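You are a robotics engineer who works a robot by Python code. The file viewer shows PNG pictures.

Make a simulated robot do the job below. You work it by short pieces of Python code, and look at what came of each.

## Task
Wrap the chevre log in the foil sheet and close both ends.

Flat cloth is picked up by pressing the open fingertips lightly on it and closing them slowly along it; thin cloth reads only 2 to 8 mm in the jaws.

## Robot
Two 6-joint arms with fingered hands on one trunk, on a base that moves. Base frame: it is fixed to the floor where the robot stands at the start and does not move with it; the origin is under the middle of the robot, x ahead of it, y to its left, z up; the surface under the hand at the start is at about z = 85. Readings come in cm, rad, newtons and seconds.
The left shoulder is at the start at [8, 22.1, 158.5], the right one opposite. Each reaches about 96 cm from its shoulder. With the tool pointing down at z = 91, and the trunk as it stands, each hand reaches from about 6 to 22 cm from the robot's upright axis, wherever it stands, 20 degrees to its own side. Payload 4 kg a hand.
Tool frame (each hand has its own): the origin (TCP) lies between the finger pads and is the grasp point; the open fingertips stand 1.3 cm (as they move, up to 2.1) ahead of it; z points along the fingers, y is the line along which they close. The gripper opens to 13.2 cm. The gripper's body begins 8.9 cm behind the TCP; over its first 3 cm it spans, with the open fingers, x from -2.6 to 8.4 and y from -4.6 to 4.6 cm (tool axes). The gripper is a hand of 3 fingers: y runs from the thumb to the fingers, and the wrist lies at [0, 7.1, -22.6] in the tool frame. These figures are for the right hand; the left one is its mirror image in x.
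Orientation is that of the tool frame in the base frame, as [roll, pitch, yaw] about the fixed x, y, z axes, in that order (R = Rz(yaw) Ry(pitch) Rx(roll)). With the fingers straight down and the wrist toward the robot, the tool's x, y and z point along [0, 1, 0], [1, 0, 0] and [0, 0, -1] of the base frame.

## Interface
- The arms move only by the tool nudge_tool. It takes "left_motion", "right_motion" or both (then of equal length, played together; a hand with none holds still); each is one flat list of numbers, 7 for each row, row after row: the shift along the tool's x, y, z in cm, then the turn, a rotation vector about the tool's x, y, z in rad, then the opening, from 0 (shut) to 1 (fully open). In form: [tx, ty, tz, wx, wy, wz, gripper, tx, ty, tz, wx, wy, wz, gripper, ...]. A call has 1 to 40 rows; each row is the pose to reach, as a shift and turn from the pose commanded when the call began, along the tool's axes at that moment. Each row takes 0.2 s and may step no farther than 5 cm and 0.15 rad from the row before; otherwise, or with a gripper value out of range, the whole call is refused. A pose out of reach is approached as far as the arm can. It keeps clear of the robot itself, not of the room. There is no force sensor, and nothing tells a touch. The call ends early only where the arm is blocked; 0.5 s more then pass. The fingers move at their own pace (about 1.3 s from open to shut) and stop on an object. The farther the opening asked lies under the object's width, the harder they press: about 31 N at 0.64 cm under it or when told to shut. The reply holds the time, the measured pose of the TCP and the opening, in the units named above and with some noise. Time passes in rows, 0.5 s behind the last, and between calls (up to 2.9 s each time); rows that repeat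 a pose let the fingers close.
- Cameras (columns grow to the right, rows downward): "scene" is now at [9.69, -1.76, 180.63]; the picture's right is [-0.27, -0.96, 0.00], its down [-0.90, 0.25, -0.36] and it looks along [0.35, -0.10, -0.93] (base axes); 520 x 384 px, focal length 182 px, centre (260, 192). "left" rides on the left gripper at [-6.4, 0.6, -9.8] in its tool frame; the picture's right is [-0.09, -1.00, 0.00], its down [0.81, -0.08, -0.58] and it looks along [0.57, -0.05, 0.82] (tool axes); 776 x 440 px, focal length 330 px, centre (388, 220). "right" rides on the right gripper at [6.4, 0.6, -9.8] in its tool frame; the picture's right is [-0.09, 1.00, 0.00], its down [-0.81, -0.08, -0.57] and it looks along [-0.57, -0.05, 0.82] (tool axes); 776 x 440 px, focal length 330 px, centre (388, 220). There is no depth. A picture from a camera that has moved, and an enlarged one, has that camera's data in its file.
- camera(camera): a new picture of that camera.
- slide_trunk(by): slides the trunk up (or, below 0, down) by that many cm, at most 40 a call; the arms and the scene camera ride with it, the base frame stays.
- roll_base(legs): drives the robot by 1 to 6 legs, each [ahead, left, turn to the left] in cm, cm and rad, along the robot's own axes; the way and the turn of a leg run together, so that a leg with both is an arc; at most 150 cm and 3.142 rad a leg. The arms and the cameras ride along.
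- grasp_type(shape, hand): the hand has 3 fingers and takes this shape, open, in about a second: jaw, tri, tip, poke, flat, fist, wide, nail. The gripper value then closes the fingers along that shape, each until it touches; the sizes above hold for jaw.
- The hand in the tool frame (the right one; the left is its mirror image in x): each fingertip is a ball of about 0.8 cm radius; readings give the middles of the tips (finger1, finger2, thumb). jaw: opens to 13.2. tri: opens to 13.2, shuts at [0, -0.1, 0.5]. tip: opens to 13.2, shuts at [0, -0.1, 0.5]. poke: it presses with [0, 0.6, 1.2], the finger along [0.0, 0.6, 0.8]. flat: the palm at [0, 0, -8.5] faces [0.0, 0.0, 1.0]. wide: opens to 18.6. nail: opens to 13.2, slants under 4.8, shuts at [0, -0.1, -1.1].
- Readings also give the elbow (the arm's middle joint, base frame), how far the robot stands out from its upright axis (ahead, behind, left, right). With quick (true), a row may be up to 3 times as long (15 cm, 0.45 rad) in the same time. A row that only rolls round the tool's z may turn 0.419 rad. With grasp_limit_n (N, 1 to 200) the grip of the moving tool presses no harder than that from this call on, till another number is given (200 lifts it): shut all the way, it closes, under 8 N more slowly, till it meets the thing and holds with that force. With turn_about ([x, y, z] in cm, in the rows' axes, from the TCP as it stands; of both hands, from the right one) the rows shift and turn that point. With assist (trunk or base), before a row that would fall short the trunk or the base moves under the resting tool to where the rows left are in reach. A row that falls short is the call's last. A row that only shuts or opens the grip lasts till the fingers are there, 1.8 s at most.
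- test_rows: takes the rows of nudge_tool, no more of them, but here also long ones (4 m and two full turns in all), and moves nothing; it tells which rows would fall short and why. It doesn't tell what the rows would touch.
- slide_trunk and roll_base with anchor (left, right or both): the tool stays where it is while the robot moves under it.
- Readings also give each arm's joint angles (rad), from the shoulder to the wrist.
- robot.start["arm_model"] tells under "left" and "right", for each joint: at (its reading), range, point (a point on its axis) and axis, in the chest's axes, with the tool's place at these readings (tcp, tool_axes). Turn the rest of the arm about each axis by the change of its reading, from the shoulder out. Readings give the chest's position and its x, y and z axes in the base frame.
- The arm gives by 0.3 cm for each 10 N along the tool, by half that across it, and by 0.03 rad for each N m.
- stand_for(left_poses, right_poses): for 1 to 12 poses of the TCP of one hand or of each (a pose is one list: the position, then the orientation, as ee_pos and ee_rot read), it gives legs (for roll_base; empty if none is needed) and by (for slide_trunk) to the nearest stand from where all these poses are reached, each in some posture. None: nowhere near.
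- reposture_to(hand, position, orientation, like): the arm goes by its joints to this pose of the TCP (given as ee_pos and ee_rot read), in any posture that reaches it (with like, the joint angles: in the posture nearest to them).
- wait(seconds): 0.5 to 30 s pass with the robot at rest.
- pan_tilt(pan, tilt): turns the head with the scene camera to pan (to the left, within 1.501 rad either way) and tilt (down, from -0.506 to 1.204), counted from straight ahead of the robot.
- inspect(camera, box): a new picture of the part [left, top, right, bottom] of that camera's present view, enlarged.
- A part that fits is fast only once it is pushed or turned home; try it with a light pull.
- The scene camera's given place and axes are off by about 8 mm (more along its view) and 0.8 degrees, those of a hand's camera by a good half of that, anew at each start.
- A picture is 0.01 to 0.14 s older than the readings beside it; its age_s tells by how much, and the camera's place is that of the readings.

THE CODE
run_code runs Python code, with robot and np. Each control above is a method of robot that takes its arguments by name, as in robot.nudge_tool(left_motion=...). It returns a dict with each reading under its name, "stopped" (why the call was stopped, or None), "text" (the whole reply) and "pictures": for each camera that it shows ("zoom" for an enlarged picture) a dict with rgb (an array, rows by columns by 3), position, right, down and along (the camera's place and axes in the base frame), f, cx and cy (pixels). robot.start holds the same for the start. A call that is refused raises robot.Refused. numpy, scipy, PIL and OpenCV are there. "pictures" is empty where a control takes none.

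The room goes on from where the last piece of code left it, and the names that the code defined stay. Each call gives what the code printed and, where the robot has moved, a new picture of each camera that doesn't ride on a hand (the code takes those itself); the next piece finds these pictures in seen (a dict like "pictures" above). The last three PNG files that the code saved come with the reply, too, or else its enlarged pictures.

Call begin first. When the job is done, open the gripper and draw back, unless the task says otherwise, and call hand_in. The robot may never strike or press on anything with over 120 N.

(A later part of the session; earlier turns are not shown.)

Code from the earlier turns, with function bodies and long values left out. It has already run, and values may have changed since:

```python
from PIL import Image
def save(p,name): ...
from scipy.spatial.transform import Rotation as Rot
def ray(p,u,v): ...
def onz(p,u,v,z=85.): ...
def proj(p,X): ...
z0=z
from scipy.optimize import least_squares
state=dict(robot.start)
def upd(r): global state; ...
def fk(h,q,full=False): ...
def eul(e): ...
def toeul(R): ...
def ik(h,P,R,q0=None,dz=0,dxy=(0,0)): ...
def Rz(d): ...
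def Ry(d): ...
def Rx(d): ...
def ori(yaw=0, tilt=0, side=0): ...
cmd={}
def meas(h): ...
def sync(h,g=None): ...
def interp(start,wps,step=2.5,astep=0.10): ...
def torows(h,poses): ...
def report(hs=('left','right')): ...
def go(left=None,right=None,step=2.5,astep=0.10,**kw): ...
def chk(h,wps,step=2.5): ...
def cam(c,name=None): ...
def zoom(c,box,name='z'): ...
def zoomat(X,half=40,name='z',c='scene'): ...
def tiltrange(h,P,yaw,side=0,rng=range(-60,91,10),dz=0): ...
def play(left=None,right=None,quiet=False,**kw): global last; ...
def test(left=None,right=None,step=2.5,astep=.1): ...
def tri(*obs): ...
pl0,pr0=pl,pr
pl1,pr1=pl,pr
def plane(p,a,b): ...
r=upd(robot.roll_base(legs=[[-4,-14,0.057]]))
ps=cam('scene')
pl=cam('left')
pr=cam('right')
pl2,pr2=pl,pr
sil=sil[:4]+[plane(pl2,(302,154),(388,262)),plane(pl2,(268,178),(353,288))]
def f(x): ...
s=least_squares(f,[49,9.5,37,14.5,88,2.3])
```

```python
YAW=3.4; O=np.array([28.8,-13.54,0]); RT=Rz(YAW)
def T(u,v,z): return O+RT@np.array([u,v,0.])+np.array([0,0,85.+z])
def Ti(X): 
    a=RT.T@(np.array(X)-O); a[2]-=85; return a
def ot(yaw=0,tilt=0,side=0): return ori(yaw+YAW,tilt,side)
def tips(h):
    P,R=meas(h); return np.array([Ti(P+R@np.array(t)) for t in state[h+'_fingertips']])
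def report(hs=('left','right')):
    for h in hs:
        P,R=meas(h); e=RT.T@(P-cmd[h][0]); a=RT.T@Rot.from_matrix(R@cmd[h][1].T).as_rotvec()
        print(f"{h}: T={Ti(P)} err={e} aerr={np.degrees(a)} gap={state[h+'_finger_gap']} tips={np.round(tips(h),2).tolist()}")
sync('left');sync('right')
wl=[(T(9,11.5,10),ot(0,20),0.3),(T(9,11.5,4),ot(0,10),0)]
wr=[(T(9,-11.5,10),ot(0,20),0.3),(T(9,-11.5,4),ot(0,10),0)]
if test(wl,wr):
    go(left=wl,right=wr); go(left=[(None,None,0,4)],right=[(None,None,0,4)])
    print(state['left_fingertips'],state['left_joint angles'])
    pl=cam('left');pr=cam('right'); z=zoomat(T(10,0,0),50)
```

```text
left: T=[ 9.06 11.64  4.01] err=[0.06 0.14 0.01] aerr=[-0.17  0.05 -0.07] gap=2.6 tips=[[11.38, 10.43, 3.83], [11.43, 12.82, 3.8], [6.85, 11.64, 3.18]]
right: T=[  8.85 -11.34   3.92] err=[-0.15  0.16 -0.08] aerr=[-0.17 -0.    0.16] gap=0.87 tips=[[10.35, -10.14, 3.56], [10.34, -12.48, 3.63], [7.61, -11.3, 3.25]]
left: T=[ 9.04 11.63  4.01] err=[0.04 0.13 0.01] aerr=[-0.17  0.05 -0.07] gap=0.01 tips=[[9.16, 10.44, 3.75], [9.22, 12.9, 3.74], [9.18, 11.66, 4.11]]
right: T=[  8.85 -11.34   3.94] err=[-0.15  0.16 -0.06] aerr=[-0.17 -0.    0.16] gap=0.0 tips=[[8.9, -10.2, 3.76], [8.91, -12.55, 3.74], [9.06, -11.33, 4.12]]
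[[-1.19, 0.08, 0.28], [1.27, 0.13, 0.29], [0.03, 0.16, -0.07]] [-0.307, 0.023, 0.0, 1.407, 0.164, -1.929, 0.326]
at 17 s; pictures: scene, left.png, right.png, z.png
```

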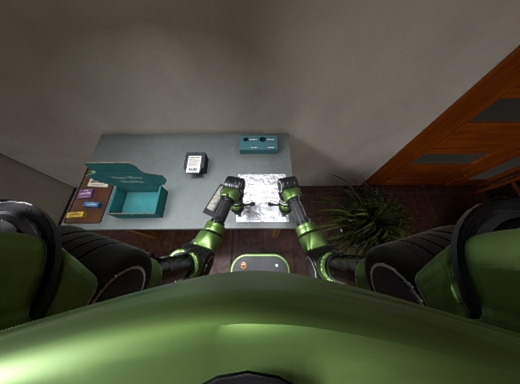

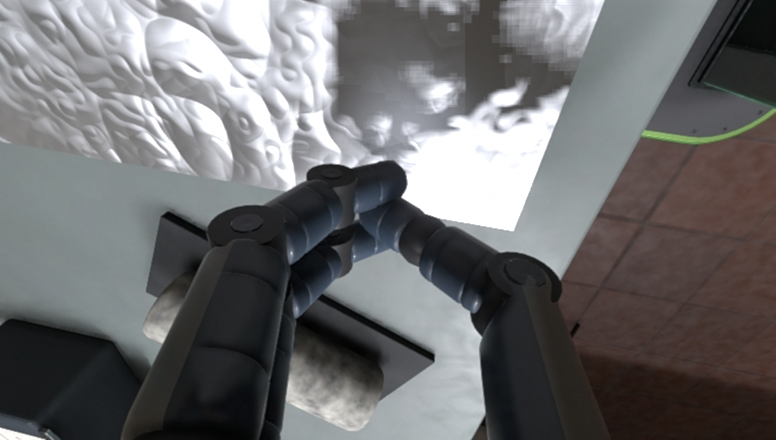

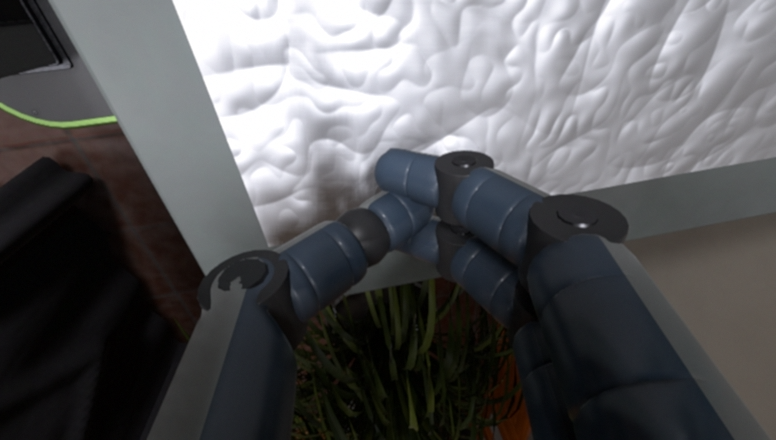

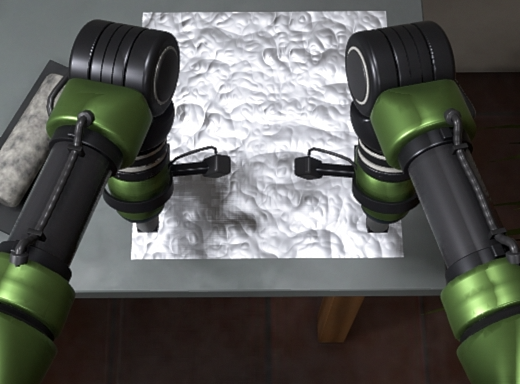

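```python
go(left=[(T(9,11.5,2.0),None,0)],right=[(T(9,-11.5,2.0),None,0)],step=1)
e0={h:meas(h)[0][2]-cmd[h][0][2] for h in cmd}
for zz in np.arange(1.8,0.7,-0.15):
    go(left=[(T(9,11.5,zz),None,0)],right=[(T(9,-11.5,zz),None,0)],quiet=True)
    es={h:round(meas(h)[0][2]-cmd[h][0][2]-e0[h],2) for h in cmd}
    print(round(zz,2),es,state['left_fingertips'],np.round(tips('left')[:,2],2),np.round(tips('right')[:,2],2))
    if min(es.values())>0.1: break
report()
```

```text
left: T=[ 9.03 11.57  1.97] err=[ 0.03  0.07 -0.03] aerr=[-0.17  0.05 -0.07] gap=0.01 tips=[[9.16, 10.33, 1.86], [9.14, 12.83, 1.8], [9.18, 11.6, 2.07]]
right: T=[  8.94 -11.52   1.98] err=[-0.06 -0.02 -0.02] aerr=[-0.17 -0.    0.16] gap=0.0 tips=[[8.99, -10.37, 1.8], [9.0, -12.72, 1.78], [9.15, -11.51, 2.16]]
1.8 {'left': np.float64(0.01), 'right': np.float64(-0.1)} [[-1.24, 0.11, 0.13], [1.26, 0.08, 0.18], [0.03, 0.16, -0.07]] [1.67 1.61 1.88] [1.5  1.48 1.86]
1.65 {'left': np.float64(0.03), 'right': np.float64(-0.11)} [[-1.24, 0.11, 0.13], [1.26, 0.08, 0.18], [0.03, 0.16, -0.07]] [1.54 1.48 1.75] [1.34 1.32 1.7 ]
1.5 {'left': np.float64(-0.03), 'right': np.float64(0.04)} [[-1.24, 0.11, 0.13], [1.26, 0.08, 0.18], [0.03, 0.16, -0.07]] [1.33 1.27 1.54] [1.34 1.32 1.7 ]
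1.35 {'left': np.float64(-0.1), 'right': np.float64(-0.11)} [[-1.24, 0.11, 0.13], [1.26, 0.08, 0.18], [0.03, 0.16, -0.07]] [1.11 1.05 1.32] [1.04 1.02 1.4 ]
1.2 {'left': np.float64(-0.03), 'right': np.float64(0.07)} [[-1.24, 0.11, 0.13], [1.26, 0.08, 0.18], [0.03, 0.16, -0.07]] [1.03 0.97 1.24] [1.07 1.05 1.43]
1.05 {'left': np.float64(0.08), 'right': np.float64(0.21)} [[-1.24, 0.11, 0.13], [1.26, 0.08, 0.18], [0.03, 0.16, -0.07]] [0.99 0.93 1.2 ] [1.06 1.04 1.42]
0.9 {'left': np.float64(0.13), 'right': np.float64(0.32)} [[-1.24, 0.11, 0.13], [1.26, 0.08, 0.18], [0.03, 0.16, -0.07]] [0.9  0.83 1.1 ] [1.02 1.   1.38]
left: T=[ 9.01 11.69  1.  ] err=[0.01 0.19 0.1 ] aerr=[-0.17 -0.18 -0.12] gap=0.01 tips=[[9.14, 10.45, 0.9], [9.12, 12.95, 0.83], [9.15, 11.72, 1.1]]
right: T=[  9.04 -11.59   1.2 ] err=[ 0.04 -0.09  0.3 ] aerr=[-0.17 -0.06  0.16] gap=0.0 tips=[[9.09, -10.44, 1.02], [9.1, -12.79, 1.0], [9.25, -11.58, 1.38]]
at 22 s; pictures: scene
```

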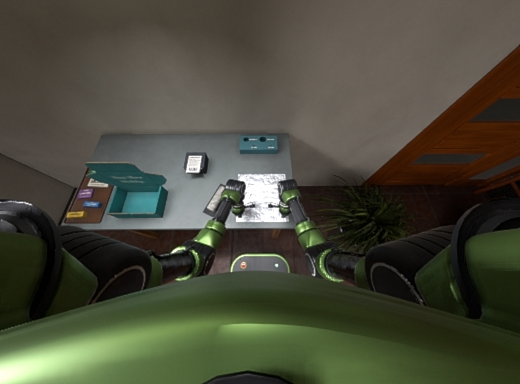

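```python
go(left=[(T(9,11.5,0.92),None,0)],right=[(T(9,-11.5,1.05),None,0)],quiet=True)
go(left=[(T(6,11.5,0.92),None,0)],right=[(T(6,-11.5,1.05),None,0)],step=0.5)
pl=cam('left');pr=cam('right'); z=zoomat(T(10,0,0),50)
```

```text
left: T=[ 6.16 11.42  0.99] err=[ 0.16 -0.08  0.07] aerr=[-0.17 -0.23 -0.12] gap=0.01 tips=[[6.23, 10.22, 0.79], [6.25, 12.6, 0.7], [6.3, 11.45, 1.09]]
right: T=[  5.84 -11.5    0.99] err=[-0.16  0.   -0.06] aerr=[-0.17 -0.    0.16] gap=0.0 tips=[[5.89, -10.35, 0.81], [5.9, -12.7, 0.79], [6.05, -11.49, 1.17]]
at 25 s; pictures: scene, left.png, right.png, z.png
```

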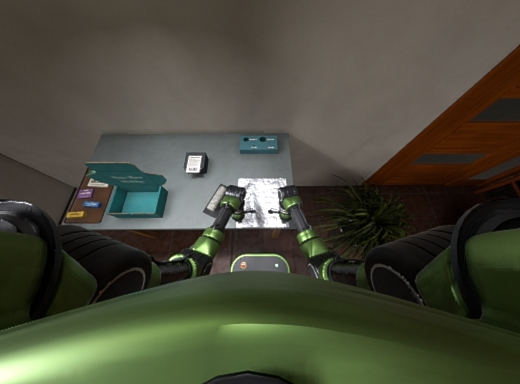

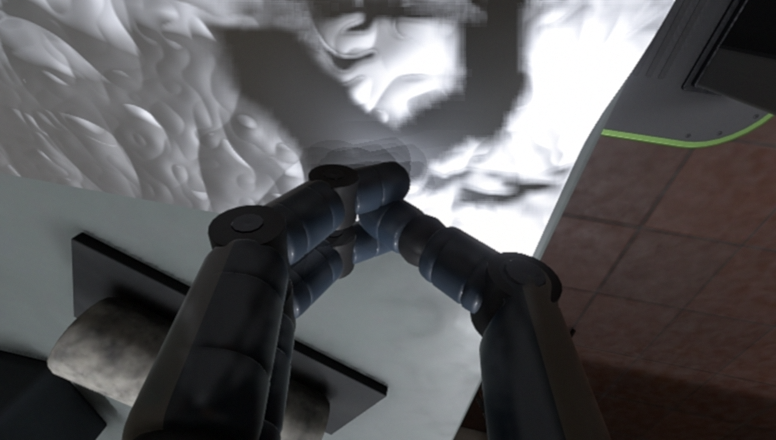

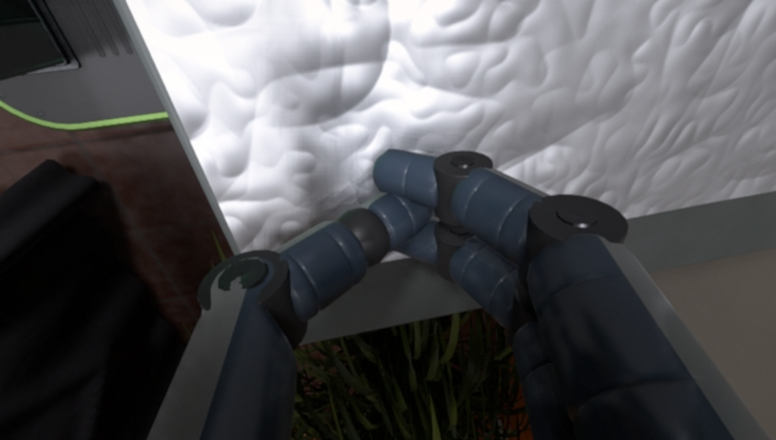

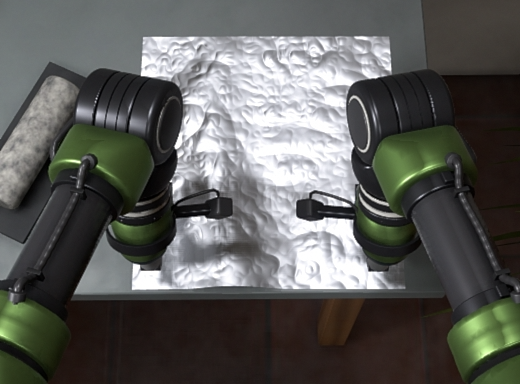

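```python
go(left=[(T(2.0,11.7,0.92),None,0)],right=[(T(2.2,-11.6,0.98),None,0)],step=0.5)
go(left=[(T(2.0,11.7,4),None,0),(T(4,18,12),ot(0,30),0)],right=[(T(2.2,-11.6,4),None,0),(T(4,-18,12),ot(0,30),0)],step=1.5)
pl=cam('left');pr=cam('right'); z=zoomat(T(10,0,0),50)
```

```text
left: T=[ 2.19 11.74  1.08] err=[0.19 0.04 0.16] aerr=[-0.17 -0.18 -0.12] gap=0.01 tips=[[2.26, 10.54, 0.88], [2.29, 12.92, 0.79], [2.34, 11.77, 1.18]]
right: T=[  2.2  -11.63   1.11] err=[ 0.   -0.03  0.13] aerr=[-0.11 -0.06  0.16] gap=0.0 tips=[[2.25, -10.48, 0.93], [2.26, -12.83, 0.91], [2.42, -11.62, 1.29]]
left: T=[ 4.07 18.22 12.01] err=[0.07 0.22 0.01] aerr=[-0.11 -0.06  0.16] gap=0.01 tips=[[4.21, 17.02, 11.85], [4.25, 19.4, 11.77], [4.17, 18.25, 12.15]]
right: T=[  3.77 -18.1   11.92] err=[-0.23 -0.1  -0.08] aerr=[0.06 0.17 0.05] gap=0.0 tips=[[3.88, -16.95, 11.77], [3.9, -19.3, 11.75], [3.91, -18.09, 12.16]]
at 29 s; pictures: scene, left.png, right.png, z.png
```

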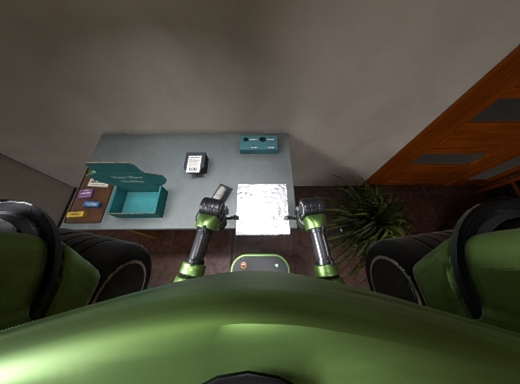

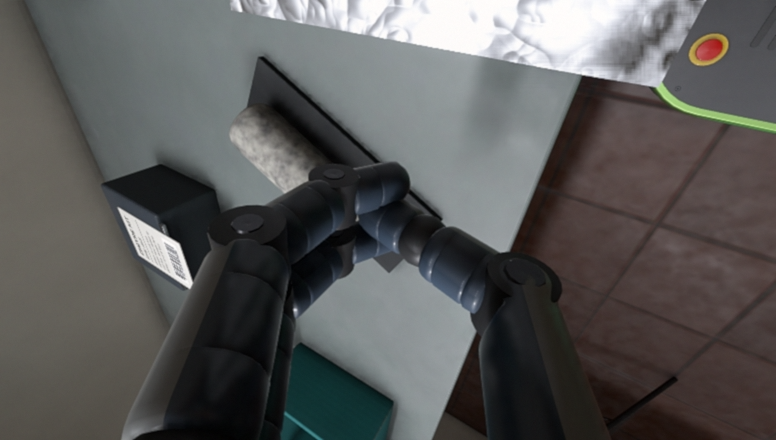

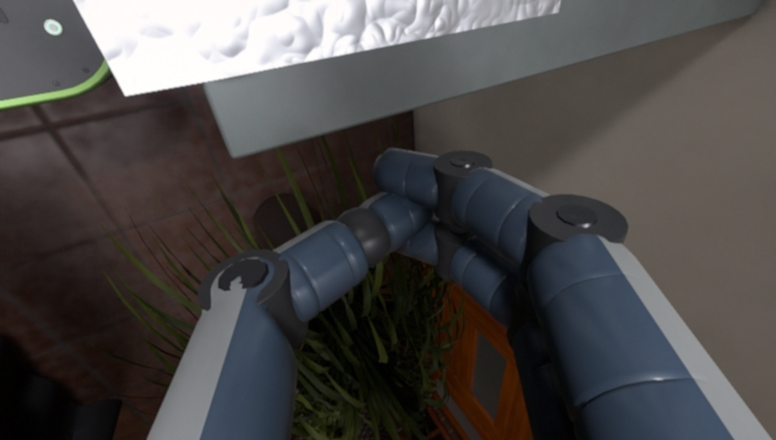

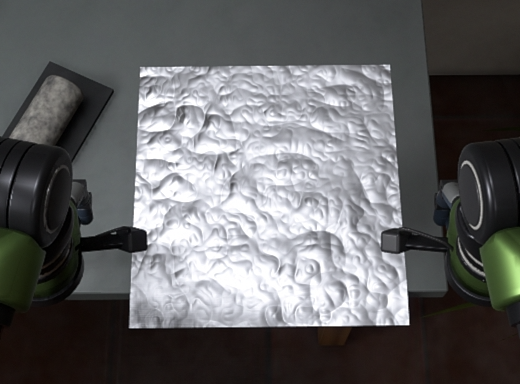

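```python
for uv in [(139,66),(390,65),(410,325),(129,327)]: print(Ti(onz(z,*uv)))
print(Ti(onz(pl,232,10)),Ti(onz(pl,662,86)),Ti(onz(pr,125,96)),Ti(onz(pr,560,13)),Ti(onz(pr,232,157)),Ti(onz(pl,582,76)))
LC=np.array([43.15,12.75,87.8])
wl=[(LC+[0,0,10],ori(67.5,10),0.62),(LC+[0,0,6],ori(67.5,0),0.62)]
wp=wl+[(LC+[0,0,.5],ori(67.5,0),.62),(LC+[0,0,7],ori(67.5,5),.62),(T(8.5,0,8),ot(0,10),.62),(T(8.5,0,2.9),ot(0,5),.62)]
chk('left',wp)
if test(wl):
    go(left=wl); go(left=[(None,None,None,3)]); print(state['left_fingertips']); pl=cam('left')
```

```text
[25.33 14.14  0.  ]
[ 25.39 -14.3    0.  ]
[ -3.85 -14.54  -0.  ]
[-3.99 13.75  0.  ]
[25.84 14.43  0.  ] [-3.6  14.38  0.  ] [ -3.69 -14.57   0.  ] [ 27.57 -14.54   0.  ] [ -0.19 -18.86   0.  ] [-0.16 14.57  0.  ]
left worst 0.0 margin 0.05 q [-0.54  0.24  0.    1.08  0.32 -1.85  0.55]
left: T=[15.78 25.67  8.77] err=[-0.1   0.28 -0.03] aerr=[-0.13 -0.19  0.01] gap=8.15 tips=[[18.98, 29.5, 8.24], [16.87, 30.51, 8.19], [13.72, 21.21, 8.33]]
left: T=[15.79 25.67  8.76] err=[-0.09  0.28 -0.04] aerr=[-0.13 -0.19  0.01] gap=8.15 tips=[[18.99, 29.5, 8.23], [16.88, 30.51, 8.18], [13.73, 21.21, 8.32]]
[[-1.2, 4.84, 0.53], [1.13, 4.83, 0.57], [-0.09, -4.91, 0.44]]
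at 34 s; pictures: scene, left.png
```

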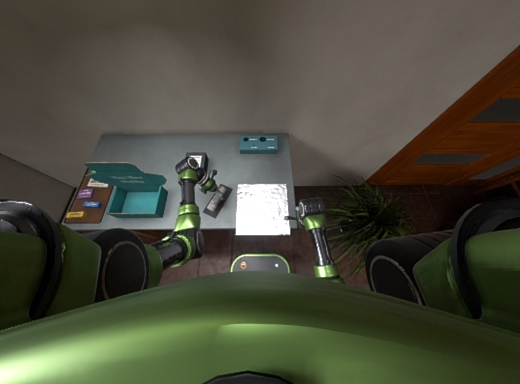

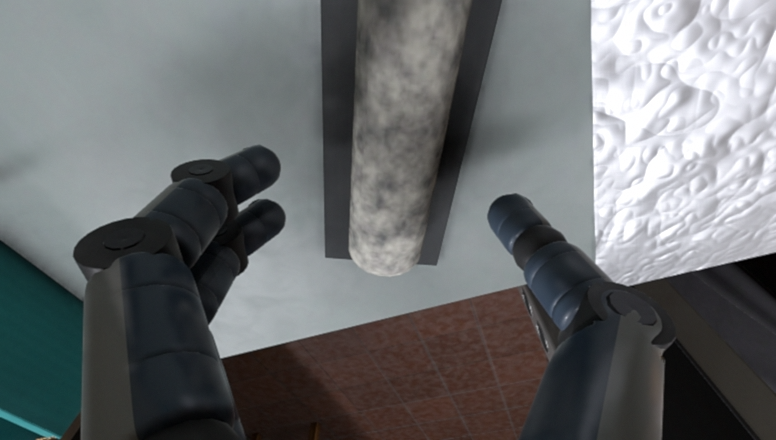

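```python
P,R=meas('left')
for uv in [(358,0),(349,245),(471,0),(422,250),(385,276)]: print(R.T@(onz(pl,*uv,87.8)-P))
print(cmd['left'][0]-P)
```

```text
[-5.98  1.68  5.98]
[6.67 1.71 5.93]
[-6.41 -2.82  5.99]
[ 6.64 -2.84  5.94]
[ 9.09 -0.73  5.92]
[ 0.11 -0.27  0.04]
at 34 s; pictures: none, as the robot has not moved
```

```python
Rg=ori(67.5,0); G=LC-0.35*Rg[:,1]
go(left=[(G+[0,0,0.2],Rg,0.55)],step=1.2)
go(left=[(None,None,0.25,3),(None,None,0.25,6)],grasp_limit_n=8)
print(state['left_fingertips']); pl=cam('left')
```

```text
left: T=[15.6  25.12  2.88] err=[-0.13  0.04 -0.12] aerr=[-0.16 -0.11  0.01] gap=7.29 tips=[[18.63, 28.58, 2.42], [16.48, 29.6, 2.28], [13.65, 21.07, 2.49]]
left: T=[15.6  25.11  2.88] err=[-0.13  0.03 -0.12] aerr=[-0.11 -0.14  0.01] gap=4.44 tips=[[18.0, 27.24, 2.4], [15.87, 28.32, 2.38], [14.27, 22.42, 2.47]]
[[-1.23, 2.97, 0.48], [1.16, 3.01, 0.49], [0.02, -3.0, 0.41]]
at 38 s; pictures: scene, left.png
```

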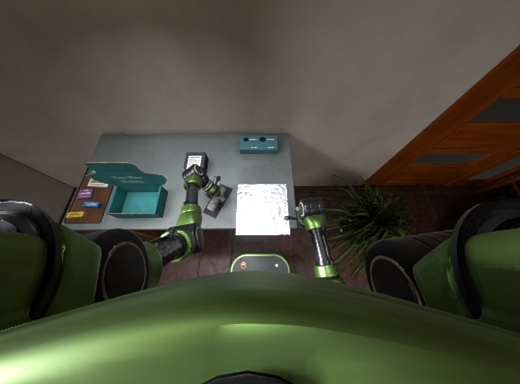

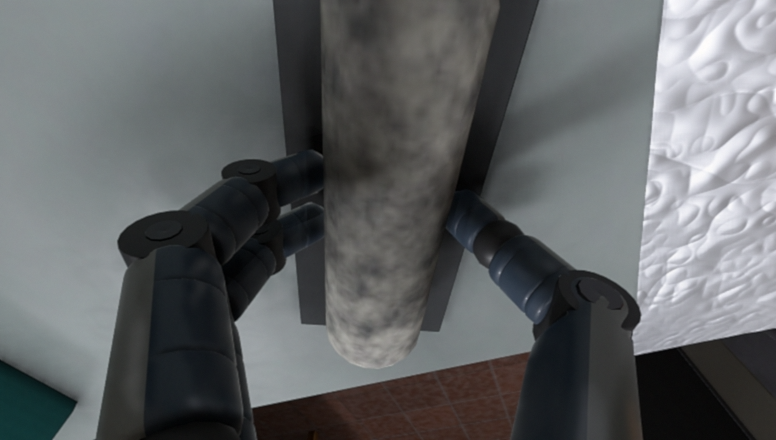

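```python
go(left=[(G+[0,0,1.5],Rg,None)],step=0.6)
wl=[(G+[0,0,6],ori(67.5,3),None),(T(12,12,8),ot(30,8),None),(T(8.5,-0.1,6),ot(0,5),None)]
if test(wl):
    go(left=wl,step=1.8,astep=0.08); pl=cam('left'); z=zoomat(T(10,0,0),50)
```

```text
left: T=[15.86 25.25  4.09] err=[ 0.12  0.18 -0.21] aerr=[-0.16 -0.11  0.01] gap=4.43 tips=[[18.26, 27.39, 3.61], [16.13, 28.47, 3.59], [14.53, 22.56, 3.68]]
left: T=[ 8.5  -0.17  6.04] err=[ 0.   -0.07  0.04] aerr=[-0.29 -0.02 -0.01] gap=4.42 tips=[[11.51, -1.41, 5.83], [11.55, 0.98, 5.81], [5.55, -0.16, 5.37]]
at 44 s; pictures: scene, left.png, z.png
```

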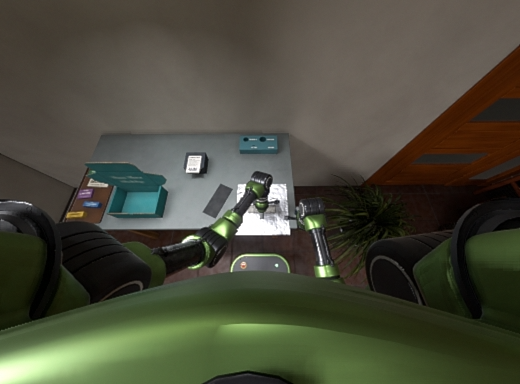

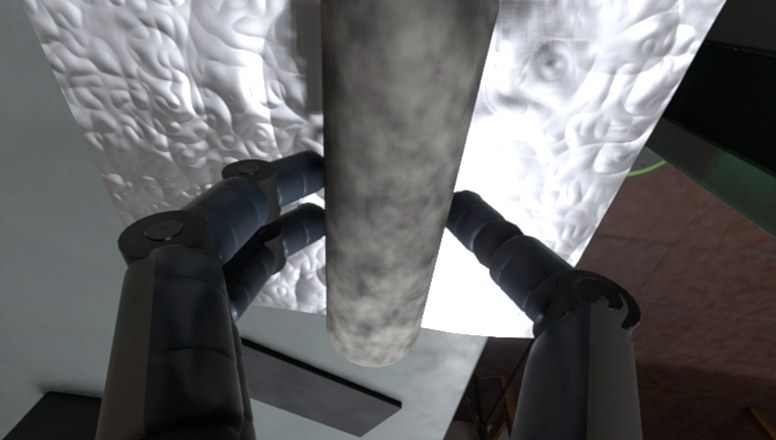

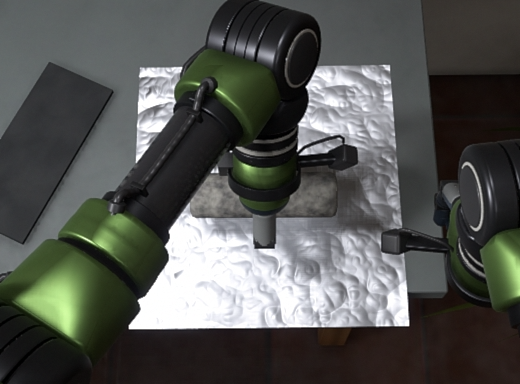

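```python
print(Ti(onz(z,191,200,91)),Ti(onz(z,337,200,91)))
go(left=[(T(8.5,-0.35,3.0),ot(0,3),None)],step=1)
go(left=[(T(8.5,-0.35,2.4),ot(0,3),None)],step=0.3)
go(left=[(None,None,0.36,3),(None,None,0.42,3),(None,None,0.55,3)])
go(left=[(T(8.5,-0.35,8),ot(0,10),0.55)],step=1.5)
pl=cam('left')
go(left=[(T(6,20,12),ot(0,30),0.55)])
z=zoomat(T(10,0,0),50)
```

```text
[7.47 7.38 6.  ] [ 7.43 -7.18  6.  ]
left: T=[ 8.49 -0.12  3.05] err=[-0.01  0.23  0.05] aerr=[-0.23 -0.07 -0.07] gap=4.42 tips=[[11.48, -1.36, 2.73], [11.52, 1.03, 2.72], [5.51, -0.1, 2.48]]
left: T=[ 8.52 -0.22  2.26] err=[ 0.02  0.13 -0.14] aerr=[-0.29 -0.13 -0.06] gap=4.42 tips=[[11.51, -1.45, 1.95], [11.56, 0.94, 1.93], [5.55, -0.2, 1.69]]
left: T=[ 8.56 -0.2   2.43] err=[0.06 0.15 0.03] aerr=[-0.17 -0.13 -0.18] gap=7.12 tips=[[12.95, -1.43, 2.18], [13.03, 1.01, 2.16], [4.12, -0.18, 1.78]]
left: T=[ 8.52 -0.2   7.86] err=[ 0.02  0.15 -0.14] aerr=[-0.23  0.11 -0.18] gap=7.13 tips=[[12.91, -1.43, 8.13], [12.99, 1.01, 8.12], [4.19, -0.18, 6.69]]
left: T=[ 5.85 19.92 12.2 ] err=[-0.15 -0.08  0.2 ] aerr=[-0.06 -0.11 -0.07] gap=7.16 tips=[[9.88, 18.7, 13.97], [9.95, 21.14, 13.99], [2.19, 19.93, 9.6]]
at 53 s; pictures: scene, left.png, z.png
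```

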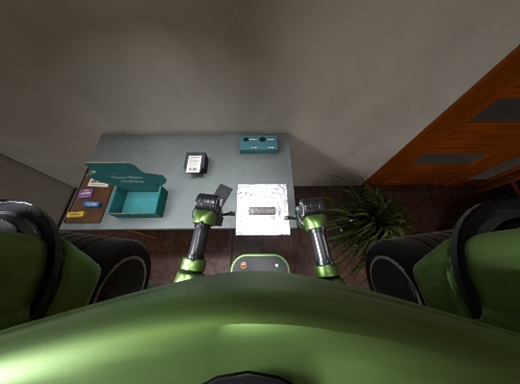

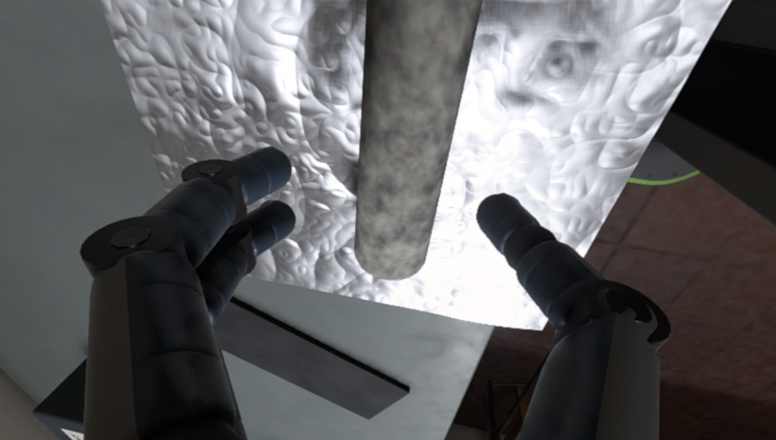

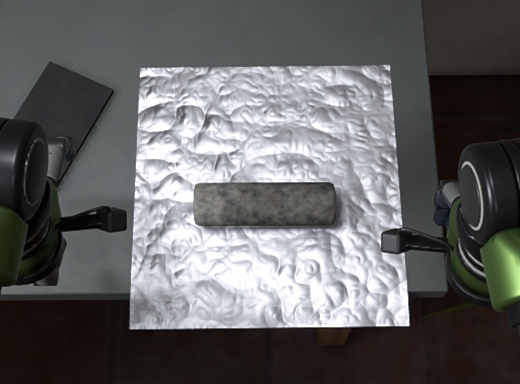

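```python
for uv in [(367,0),(355,245),(482,0),(430,250)]: print(Ti(onz(pl,*uv,87.4)))
ims=[]
go(right=[(T(-6,-20,12),ot(0,50),1)])
for sh in ['tip','tri','flat','poke','jaw']:
    upd(robot.grasp_type(shape=sh,hand='right')); cmd['right'][2]=1
    print(sh,state['right_fingertips'],state['right_finger_gap'])
    a=robot.camera(camera='right')['pictures']['right']['rgb']
    if sh in('tip','tri','jaw'):
        go(right=[(None,None,0.1,3),(None,None,0.1,7)],quiet=True); print(' .1',state['right_fingertips'],state['right_finger_gap'])
        go(right=[(None,None,0,3),(None,None,0,4)],quiet=True); print(' shut',state['right_fingertips'],state['right_finger_gap'])
        a=robot.camera(camera='right')['pictures']['right']['rgb']
    ims.append(a)
ims.append(ims[-1]*0)
Image.fromarray(np.vstack([np.hstack(ims[i:i+2]) for i in (0,2,4)]).astype(np.uint8)).save('m.png')
```

```text
[10.85 -6.14  2.4 ]
[10.87  6.44  2.4 ]
[ 6.43 -6.56  2.4 ]
[6.34 5.76 2.4 ]
right: T=[ -6.29 -20.19  11.94] err=[-0.29 -0.19 -0.06] aerr=[ 0.    0.06 -0.07] gap=10.84 tips=[[-1.96, -19.04, 16.12], [-1.93, -21.4, 16.18], [-9.93, -20.21, 6.91]]
tip [[1.2, 7.42, 0.52], [-1.23, 7.45, 0.5], [0.07, -7.55, 0.44]] 13.16
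 .1 [[1.26, 1.51, 0.48], [-1.22, 1.36, 0.44], [-0.08, -1.53, 0.42]] 1.19
 shut [[1.23, -0.02, 0.27], [-1.24, -0.02, 0.24], [0.08, 0.05, -0.11]] 0.0
tri [[1.2, 6.76, 0.78], [-1.23, 6.93, 0.66], [0.03, -6.74, 0.7]] 12.96
 .1 [[1.25, 1.44, 0.45], [-1.26, 1.42, 0.49], [-0.07, -1.5, 0.37]] 1.32
 shut [[1.23, 0.03, 0.29], [-1.24, 0.05, 0.34], [0.0, 0.24, 0.02]] 0.03
flat [[1.22, 1.72, 1.43], [-1.26, 1.81, 1.46], [0.03, 1.8, 0.35]] 0.03
poke [[1.2, 1.29, -1.9], [-1.18, 1.32, -2.03], [-0.02, 2.57, -1.25]] 0.03
jaw [[1.24, 7.04, 0.58], [-1.19, 6.54, 0.68], [-0.01, -6.69, 0.72]] 13.05
 .1 [[1.21, 1.39, 0.53], [-1.22, 1.4, 0.5], [0.05, -1.64, 0.36]] 1.21
 shut [[1.21, -0.14, 0.27], [-1.27, -0.19, 0.35], [0.06, 0.17, -0.06]] 0.01
at 80 s; pictures: scene, m.png
```

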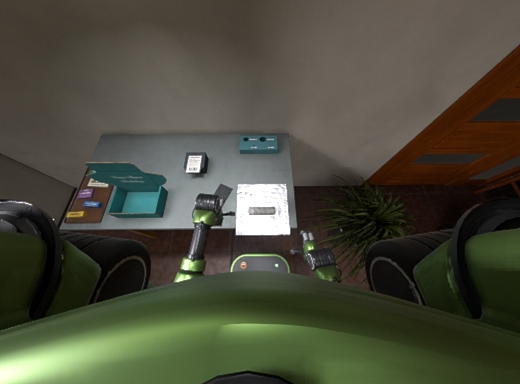

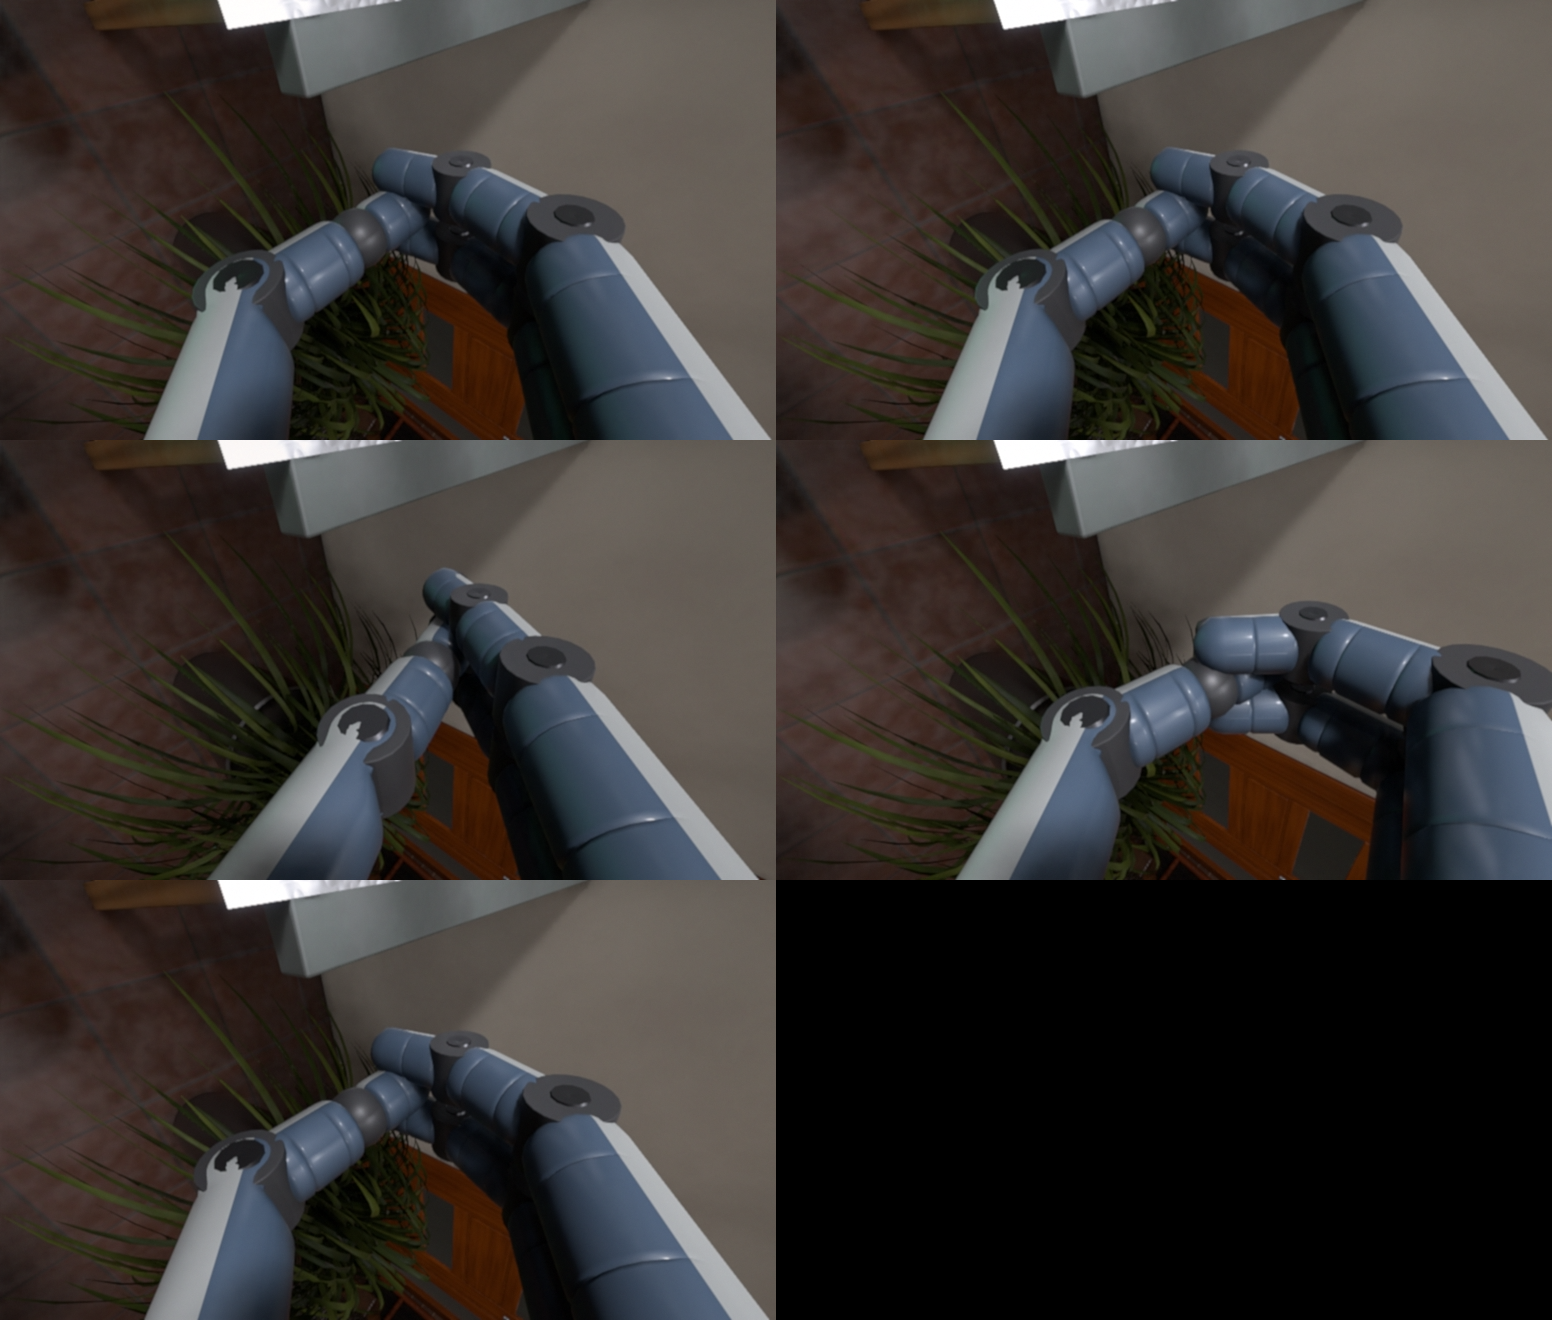

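```python
CU,CZ,RR=8.63,2.4,2.4
def invol(th,L0,cu=None,r=RR):
    cu=CU if cu is None else cu
    t=np.radians(th); L=L0-r*t
    return cu-r*np.sin(t)-L*np.cos(t), CZ-r*np.cos(t)+L*np.sin(t)
def tcp_for_tip(u,v,z,R,tip=(0,0,0.45)): return T(u,v,z)-R@np.array(tip)
V=10.8
def flap(th,v,tilt):
    u,zz=invol(th,10.45); R=ot(0,tilt); return (tcp_for_tip(u,v,zz+0.08,R),R,None)
for h,v in (('left',V),('right',-V)):
    w=[(T(-8,v*1.5,9),ot(0,60),.35),(T(-7,v,0.1),ot(0,85),.35),flap(0,v,85)]+[flap(th,v,max(85-th,10 if th<130 else 0)) for th in range(10,200,10)]
    chk(h,w); print(test(**{h:w}))
```

```text
left worst 4.03 margin 0.0 q [-0.28  0.24  0.    1.11  0.2  -2.01  0.31]
left hand would fall short: row 10, 11, 28, 29, 30, 31, 32, 33, 34, 35, 36, 37, 38, 39, 40 (row 10: joint 1 at its end (1 is at the shoulder); short by 2.1 cm and 0.087 rad; no clear posture reaches the last pose from here; it does with the base 0.0 cm ahead and 10.0 to the left; it does with the tool turned by [0.192, -0.175, 0.0] rad about the base axes; with assist the robot looks for a place from which the rows are in reach)
left fingertips at the last pose, as now bent (base frame): [[44.1, -2.9, 89.3], [43.9, -0.5, 89.3], [35.1, -2.2, 89.4]]
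False
right worst 4.35 margin 0.0 q [-0.24  0.23  0.    1.11  0.17 -2.01  0.26]
right hand would fall short: row 6, 7, 8, 25, 26, 27, 28, 29, 30, 31, 32, 33, 34, 35, 36, 37 (row 6: joint 1 at its end (1 is at the shoulder); short by 2.1 cm and 0.087 rad; no clear posture reaches the last pose from here; it does with the base 0.0 cm ahead and -10.0 to the left; it does with the tool turned by [0.192, -0.175, 0.0] rad about the base axes; with assist the robot looks for a place from which the rows are in reach)
right fingertips at the last pose, as now bent (base frame): [[40.7, -22.6, 89.5], [40.8, -25.0, 89.5], [40.9, -23.8, 89.8]]
False
at 80 s; pictures: scene
```

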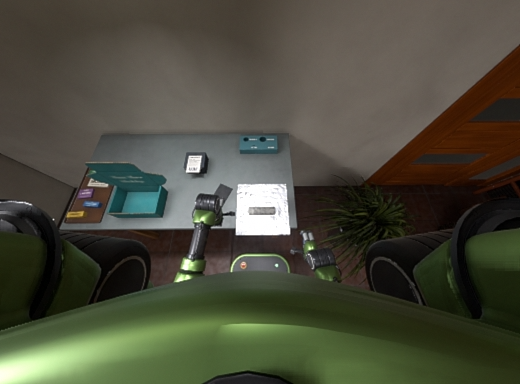

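```python
def mintilt(h,X,back=0,dz=0,yaw=0,lo=-30,hi=60,side=0):
    d=-RT[:2,0]*back
    q=np.array([0,.3,0,1,0,-1.5,0.]); res=None
    for t in range(hi,lo-1,-5):
        q,e=ik(h,X,ot(yaw,t,side),q,dz=dz,dxy=d)
        if e<0.05: res=t
        elif res is not None: break
    return res
for back in (-5,0,5,10,15):
    d=-RT[:2,0]*back
    s=[mintilt('right',T(u,-V,zz),back) for u,zz in [(4,9),(6.2,9.5),(9.5,8),(11.6,5.2),(11,3),(18,5),(26,3)]]
    qs=[ik('right',T(-6,-V,0),ot(0,t),np.array([0,0,0,1.5,0,-1,0.]),dxy=d) for t in (60,70,80,90)]
    print(back,s,[(round(e,1),round(q[0],2)) for q,e in qs])
```

```text
-5 [15, 15, 15, 10, 5, 5, 5] [(np.float64(0.0), np.float64(-1.79)), (np.float64(1.7), np.float64(-1.87)), (np.float64(0.0), np.float64(0.95)), (np.float64(0.0), np.float64(0.85))]
0 [15, 20, 15, 10, 0, -5, 15] [(np.float64(0.0), np.float64(-1.31)), (np.float64(0.0), np.float64(-1.58)), (np.float64(0.0), np.float64(-1.79)), (np.float64(0.0), np.float64(1.21))]
5 [15, 20, 15, -10, -5, 5, 25] [(np.float64(0.0), np.float64(-0.93)), (np.float64(0.0), np.float64(-1.12)), (np.float64(0.0), np.float64(-1.31)), (np.float64(0.0), np.float64(-1.46))]
10 [15, 15, 10, 0, 5, 15, 40] [(np.float64(0.0), np.float64(-0.68)), (np.float64(0.0), np.float64(-0.8)), (np.float64(0.0), np.float64(-0.93)), (np.float64(0.0), np.float64(-1.03))]
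15 [15, 10, 0, 10, 15, 25, None] [(np.float64(0.0), np.float64(-0.53)), (np.float64(0.0), np.float64(-0.6)), (np.float64(0.0), np.float64(-0.68)), (np.float64(0.0), np.float64(-0.75))]
at 80 s; pictures: none, as the robot has not moved
```

```python
r=upd(robot.roll_base(legs=[[-10,0.8,0]])); upd(robot.wait(seconds=0.5)); print(state['robot x, y, heading'],Ti(state['chest position']))
sync('left');sync('right')
W={}
for h,v in (('left',V),('right',-V)):
    w=[(T(-10,v*1.5,9),ot(0,60),.35),(T(-7,v,0.1),ot(0,80),.35)]
    W[h]=w
    w2=w+[flap(0,v,80)]+[flap(th,v,max(80-th*0.75,15)) for th in range(10,200,10)]
    chk(h,w2); print(test(**{h:w2}))
if test(**W):
    go(**W); pl=cam('left');pr=cam('right'); z=zoomat(T(5,0,0),50)
```

```text
[-13.99, -13.92, 0.056] [-42.44   2.08  73.58]
left worst 0.0 margin 0.03 q [-0.27  0.35  0.    0.99  0.12 -1.77  0.27]
True
right worst 0.0 margin 0.01 q [-0.2   0.33  0.    1.03  0.08 -1.79  0.19]
True
left: T=[-6.96 10.77  0.09] err=[ 0.04 -0.03 -0.01] aerr=[0.06 0.21 0.05] gap=4.64 tips=[[-5.94, 9.52, 3.12], [-5.84, 11.98, 3.13], [-7.16, 10.73, -3.12]]
right: T=[ -6.94 -10.74   0.03] err=[ 0.06  0.06 -0.07] aerr=[-0.   -0.02 -0.07] gap=4.57 tips=[[-5.86, -9.54, 2.95], [-5.97, -11.93, 3.02], [-7.13, -10.73, -3.19]]
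at 86 s; pictures: scene, left.png, right.png, z.png
```

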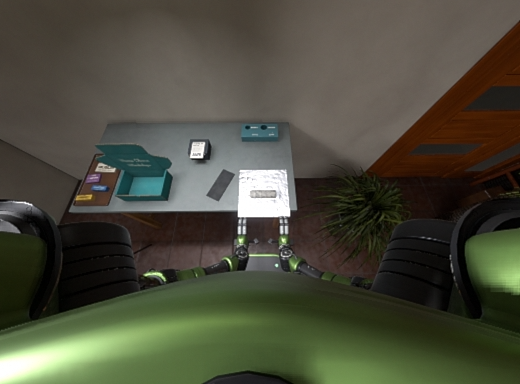

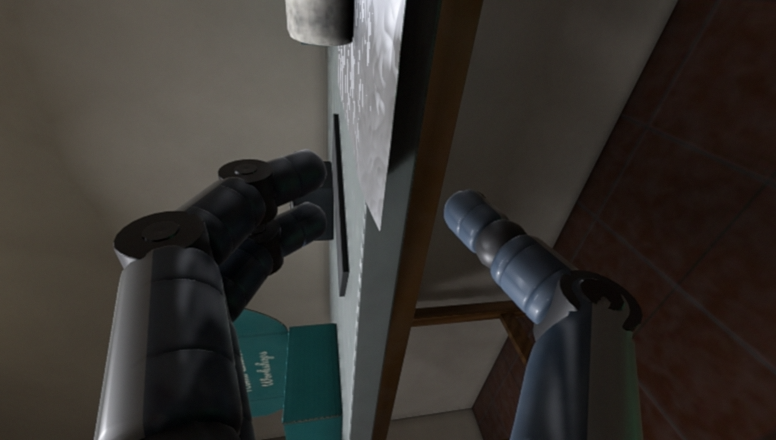

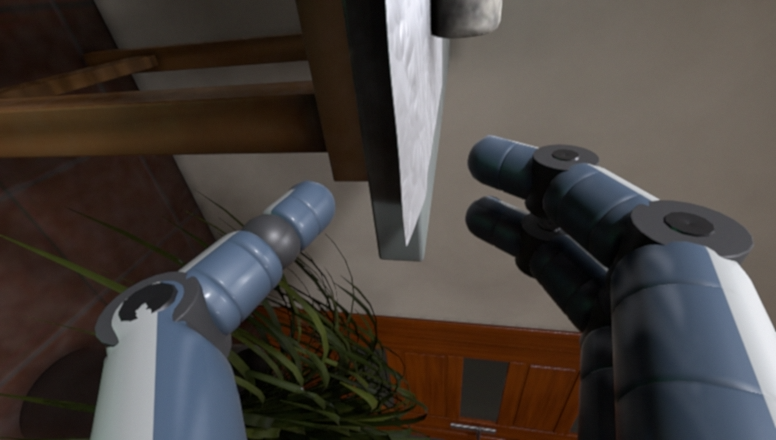

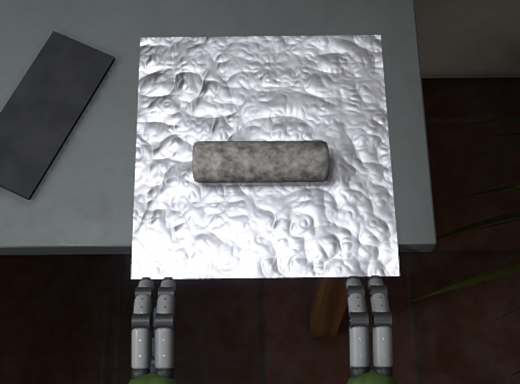

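```python
def onu(p,a,b,u):
    o,d=ray(p,a,b); oo=Ti(o); dd=RT.T@d; return oo+dd*(u-oo[0])/dd[0]
def onv(p,a,b,v):
    o,d=ray(p,a,b); oo=Ti(o); dd=RT.T@d; return oo+dd*(v-oo[1])/dd[1]
def TT(*obs):
    X,e=tri(*obs); return Ti(X),e
print(onu(pl,381,232,-3.7),onu(pr,406,247,-3.7))
print(TT((pl,381,232),(z,131,278)),TT((pr,406,247),(z,399,276)))
print('table corner',onu(pr,424,260,0),Ti(onz(z,436,245)))
print('log ends',onu(pl,320,44,7.5),onu(pr,468,36,7.5))
for uv in [(140,37),(381,35),(399,276),(131,278)]: print(Ti(onz(z,*uv)))
print(Ti(onz(z,192,162,87.4)),Ti(onz(z,329,161,87.4)))
for h in cmd:
    P,R=meas(h); print([proj(z,P+R@np.array(t)) for t in state[h+'_fingertips']])
```

```text
[-3.7  14.38 -0.46] [ -3.7  -15.14   0.07]
(array([-4.34, 13.87, -0.31]), [0.02, 0.02]) (array([ -4.41, -14.38,   0.22]), [0.11, 0.11])
table corner [  0.   -19.36   0.55] [ -0.86 -18.51   0.  ]
log ends [7.5  7.8  2.23] [ 7.5  -7.21  3.  ]
[24.87 14.13  0.  ]
[ 25.07 -14.24   0.  ]
[ -4.27 -14.34   0.  ]
[-4.42 13.82  0.  ]
[7.79 7.54 2.4 ] [ 7.88 -7.26  2.4 ]
[array([169.38, 283.7 ]), array([145.13, 282.75]), array([161.9 , 311.14])]
[array([357.25, 282.94]), array([380.94, 283.77]), array([362.72, 310.52])]
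at 86 s; pictures: none, as the robot has not moved
```

```python
def both(f,**kw): return go(left=f(V),right=f(-V),**kw)
both(lambda v:[flap(0,v,80)],step=1)
both(lambda v:[(None,None,0.1,4),(None,None,0.012,5),(None,None,0.012,3)],grasp_limit_n=8)
tl=lambda th:max(80-th*0.75,15)
both(lambda v:[flap(th,v,tl(th)) for th in np.arange(3.5,36,3.5)])
pl=cam('left');pr=cam('right'); z=zoomat(T(5,0,0),45)
```

```text
left: T=[-2.26 10.73  0.1 ] err=[ 0.01 -0.07 -0.06] aerr=[0.06 0.27 0.11] gap=4.64 tips=[[-1.23, 9.48, 3.12], [-1.13, 11.94, 3.14], [-2.46, 10.7, -3.1]]
right: T=[ -2.06 -10.88   0.11] err=[ 0.2  -0.08 -0.05] aerr=[ 0.    0.04 -0.07] gap=4.57 tips=[[-0.97, -9.68, 3.03], [-1.08, -12.07, 3.1], [-2.25, -10.87, -3.11]]
left: T=[-2.25 10.68  0.11] err=[ 0.01 -0.12 -0.05] aerr=[0.06 0.38 0.11] gap=0.18 tips=[[-1.74, 9.49, 0.78], [-1.74, 11.84, 0.68], [-2.12, 10.69, -0.41]]
right: T=[ -2.06 -10.84   0.12] err=[ 0.21 -0.04 -0.04] aerr=[ 0.    0.04 -0.07] gap=0.0 tips=[[-1.49, -9.64, 0.49], [-1.46, -12.06, 0.55], [-1.82, -10.81, -0.58]]
left: T=[-0.37 10.7   5.72] err=[ 0.1  -0.1  -0.21] aerr=[ 0.11 -0.14 -0.12] gap=0.1 tips=[[0.28, 9.55, 5.86], [0.34, 11.86, 6.01], [-0.48, 10.71, 5.19]]
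right: T=[ -0.27 -10.75   5.9 ] err=[ 0.2   0.05 -0.03] aerr=[ 0.   -0.08  0.05] gap=0.0 tips=[[0.4, -9.55, 5.98], [0.46, -11.97, 6.03], [-0.36, -10.72, 5.16]]
at 97 s; pictures: scene, left.png, right.png, z.png
```

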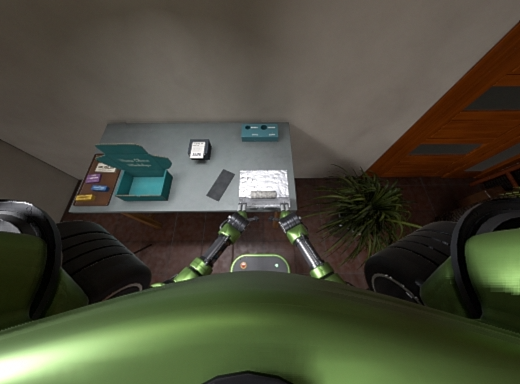

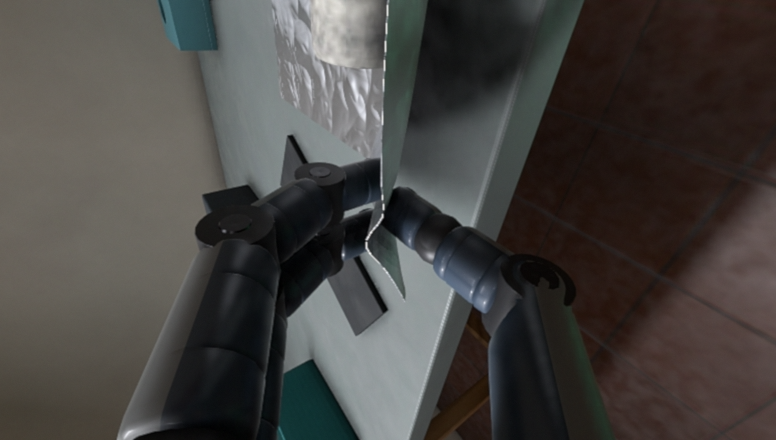

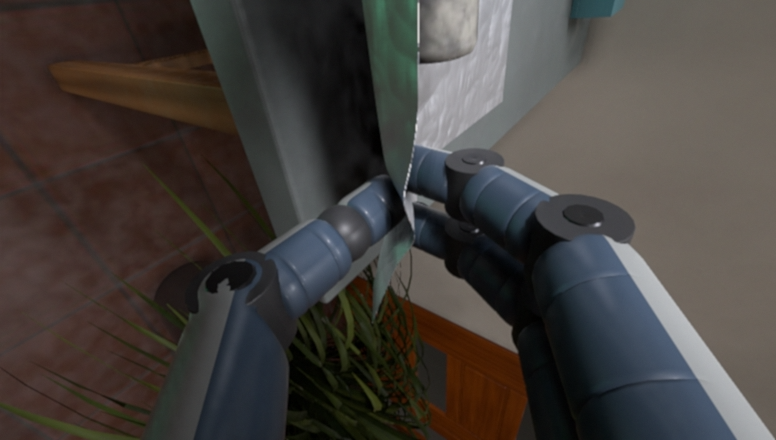

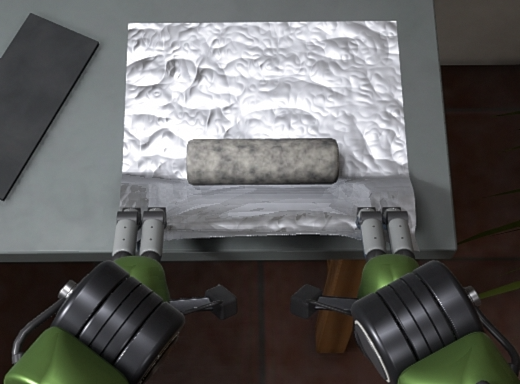

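```python
both(lambda v:[flap(th,v,tl(th)) for th in np.arange(39,96,3.5)])
pl=cam('left');pr=cam('right'); z=zoomat(T(10,0,0),45)
```

```text
left: T=[ 6.93 10.62  9.47] err=[ 0.25 -0.18 -0.1 ] aerr=[-0.06 -0.16 -0.24] gap=0.1 tips=[[7.52, 9.46, 9.18], [7.67, 11.77, 9.25], [6.52, 10.63, 9.13]]
right: T=[  6.76 -10.8    9.44] err=[ 0.07 -0.   -0.13] aerr=[ 0.11  0.18 -0.18] gap=0.0 tips=[[7.34, -9.6, 9.09], [7.4, -12.02, 9.08], [6.23, -10.77, 8.93]]
at 101 s; pictures: scene, left.png, right.png, z.png
```

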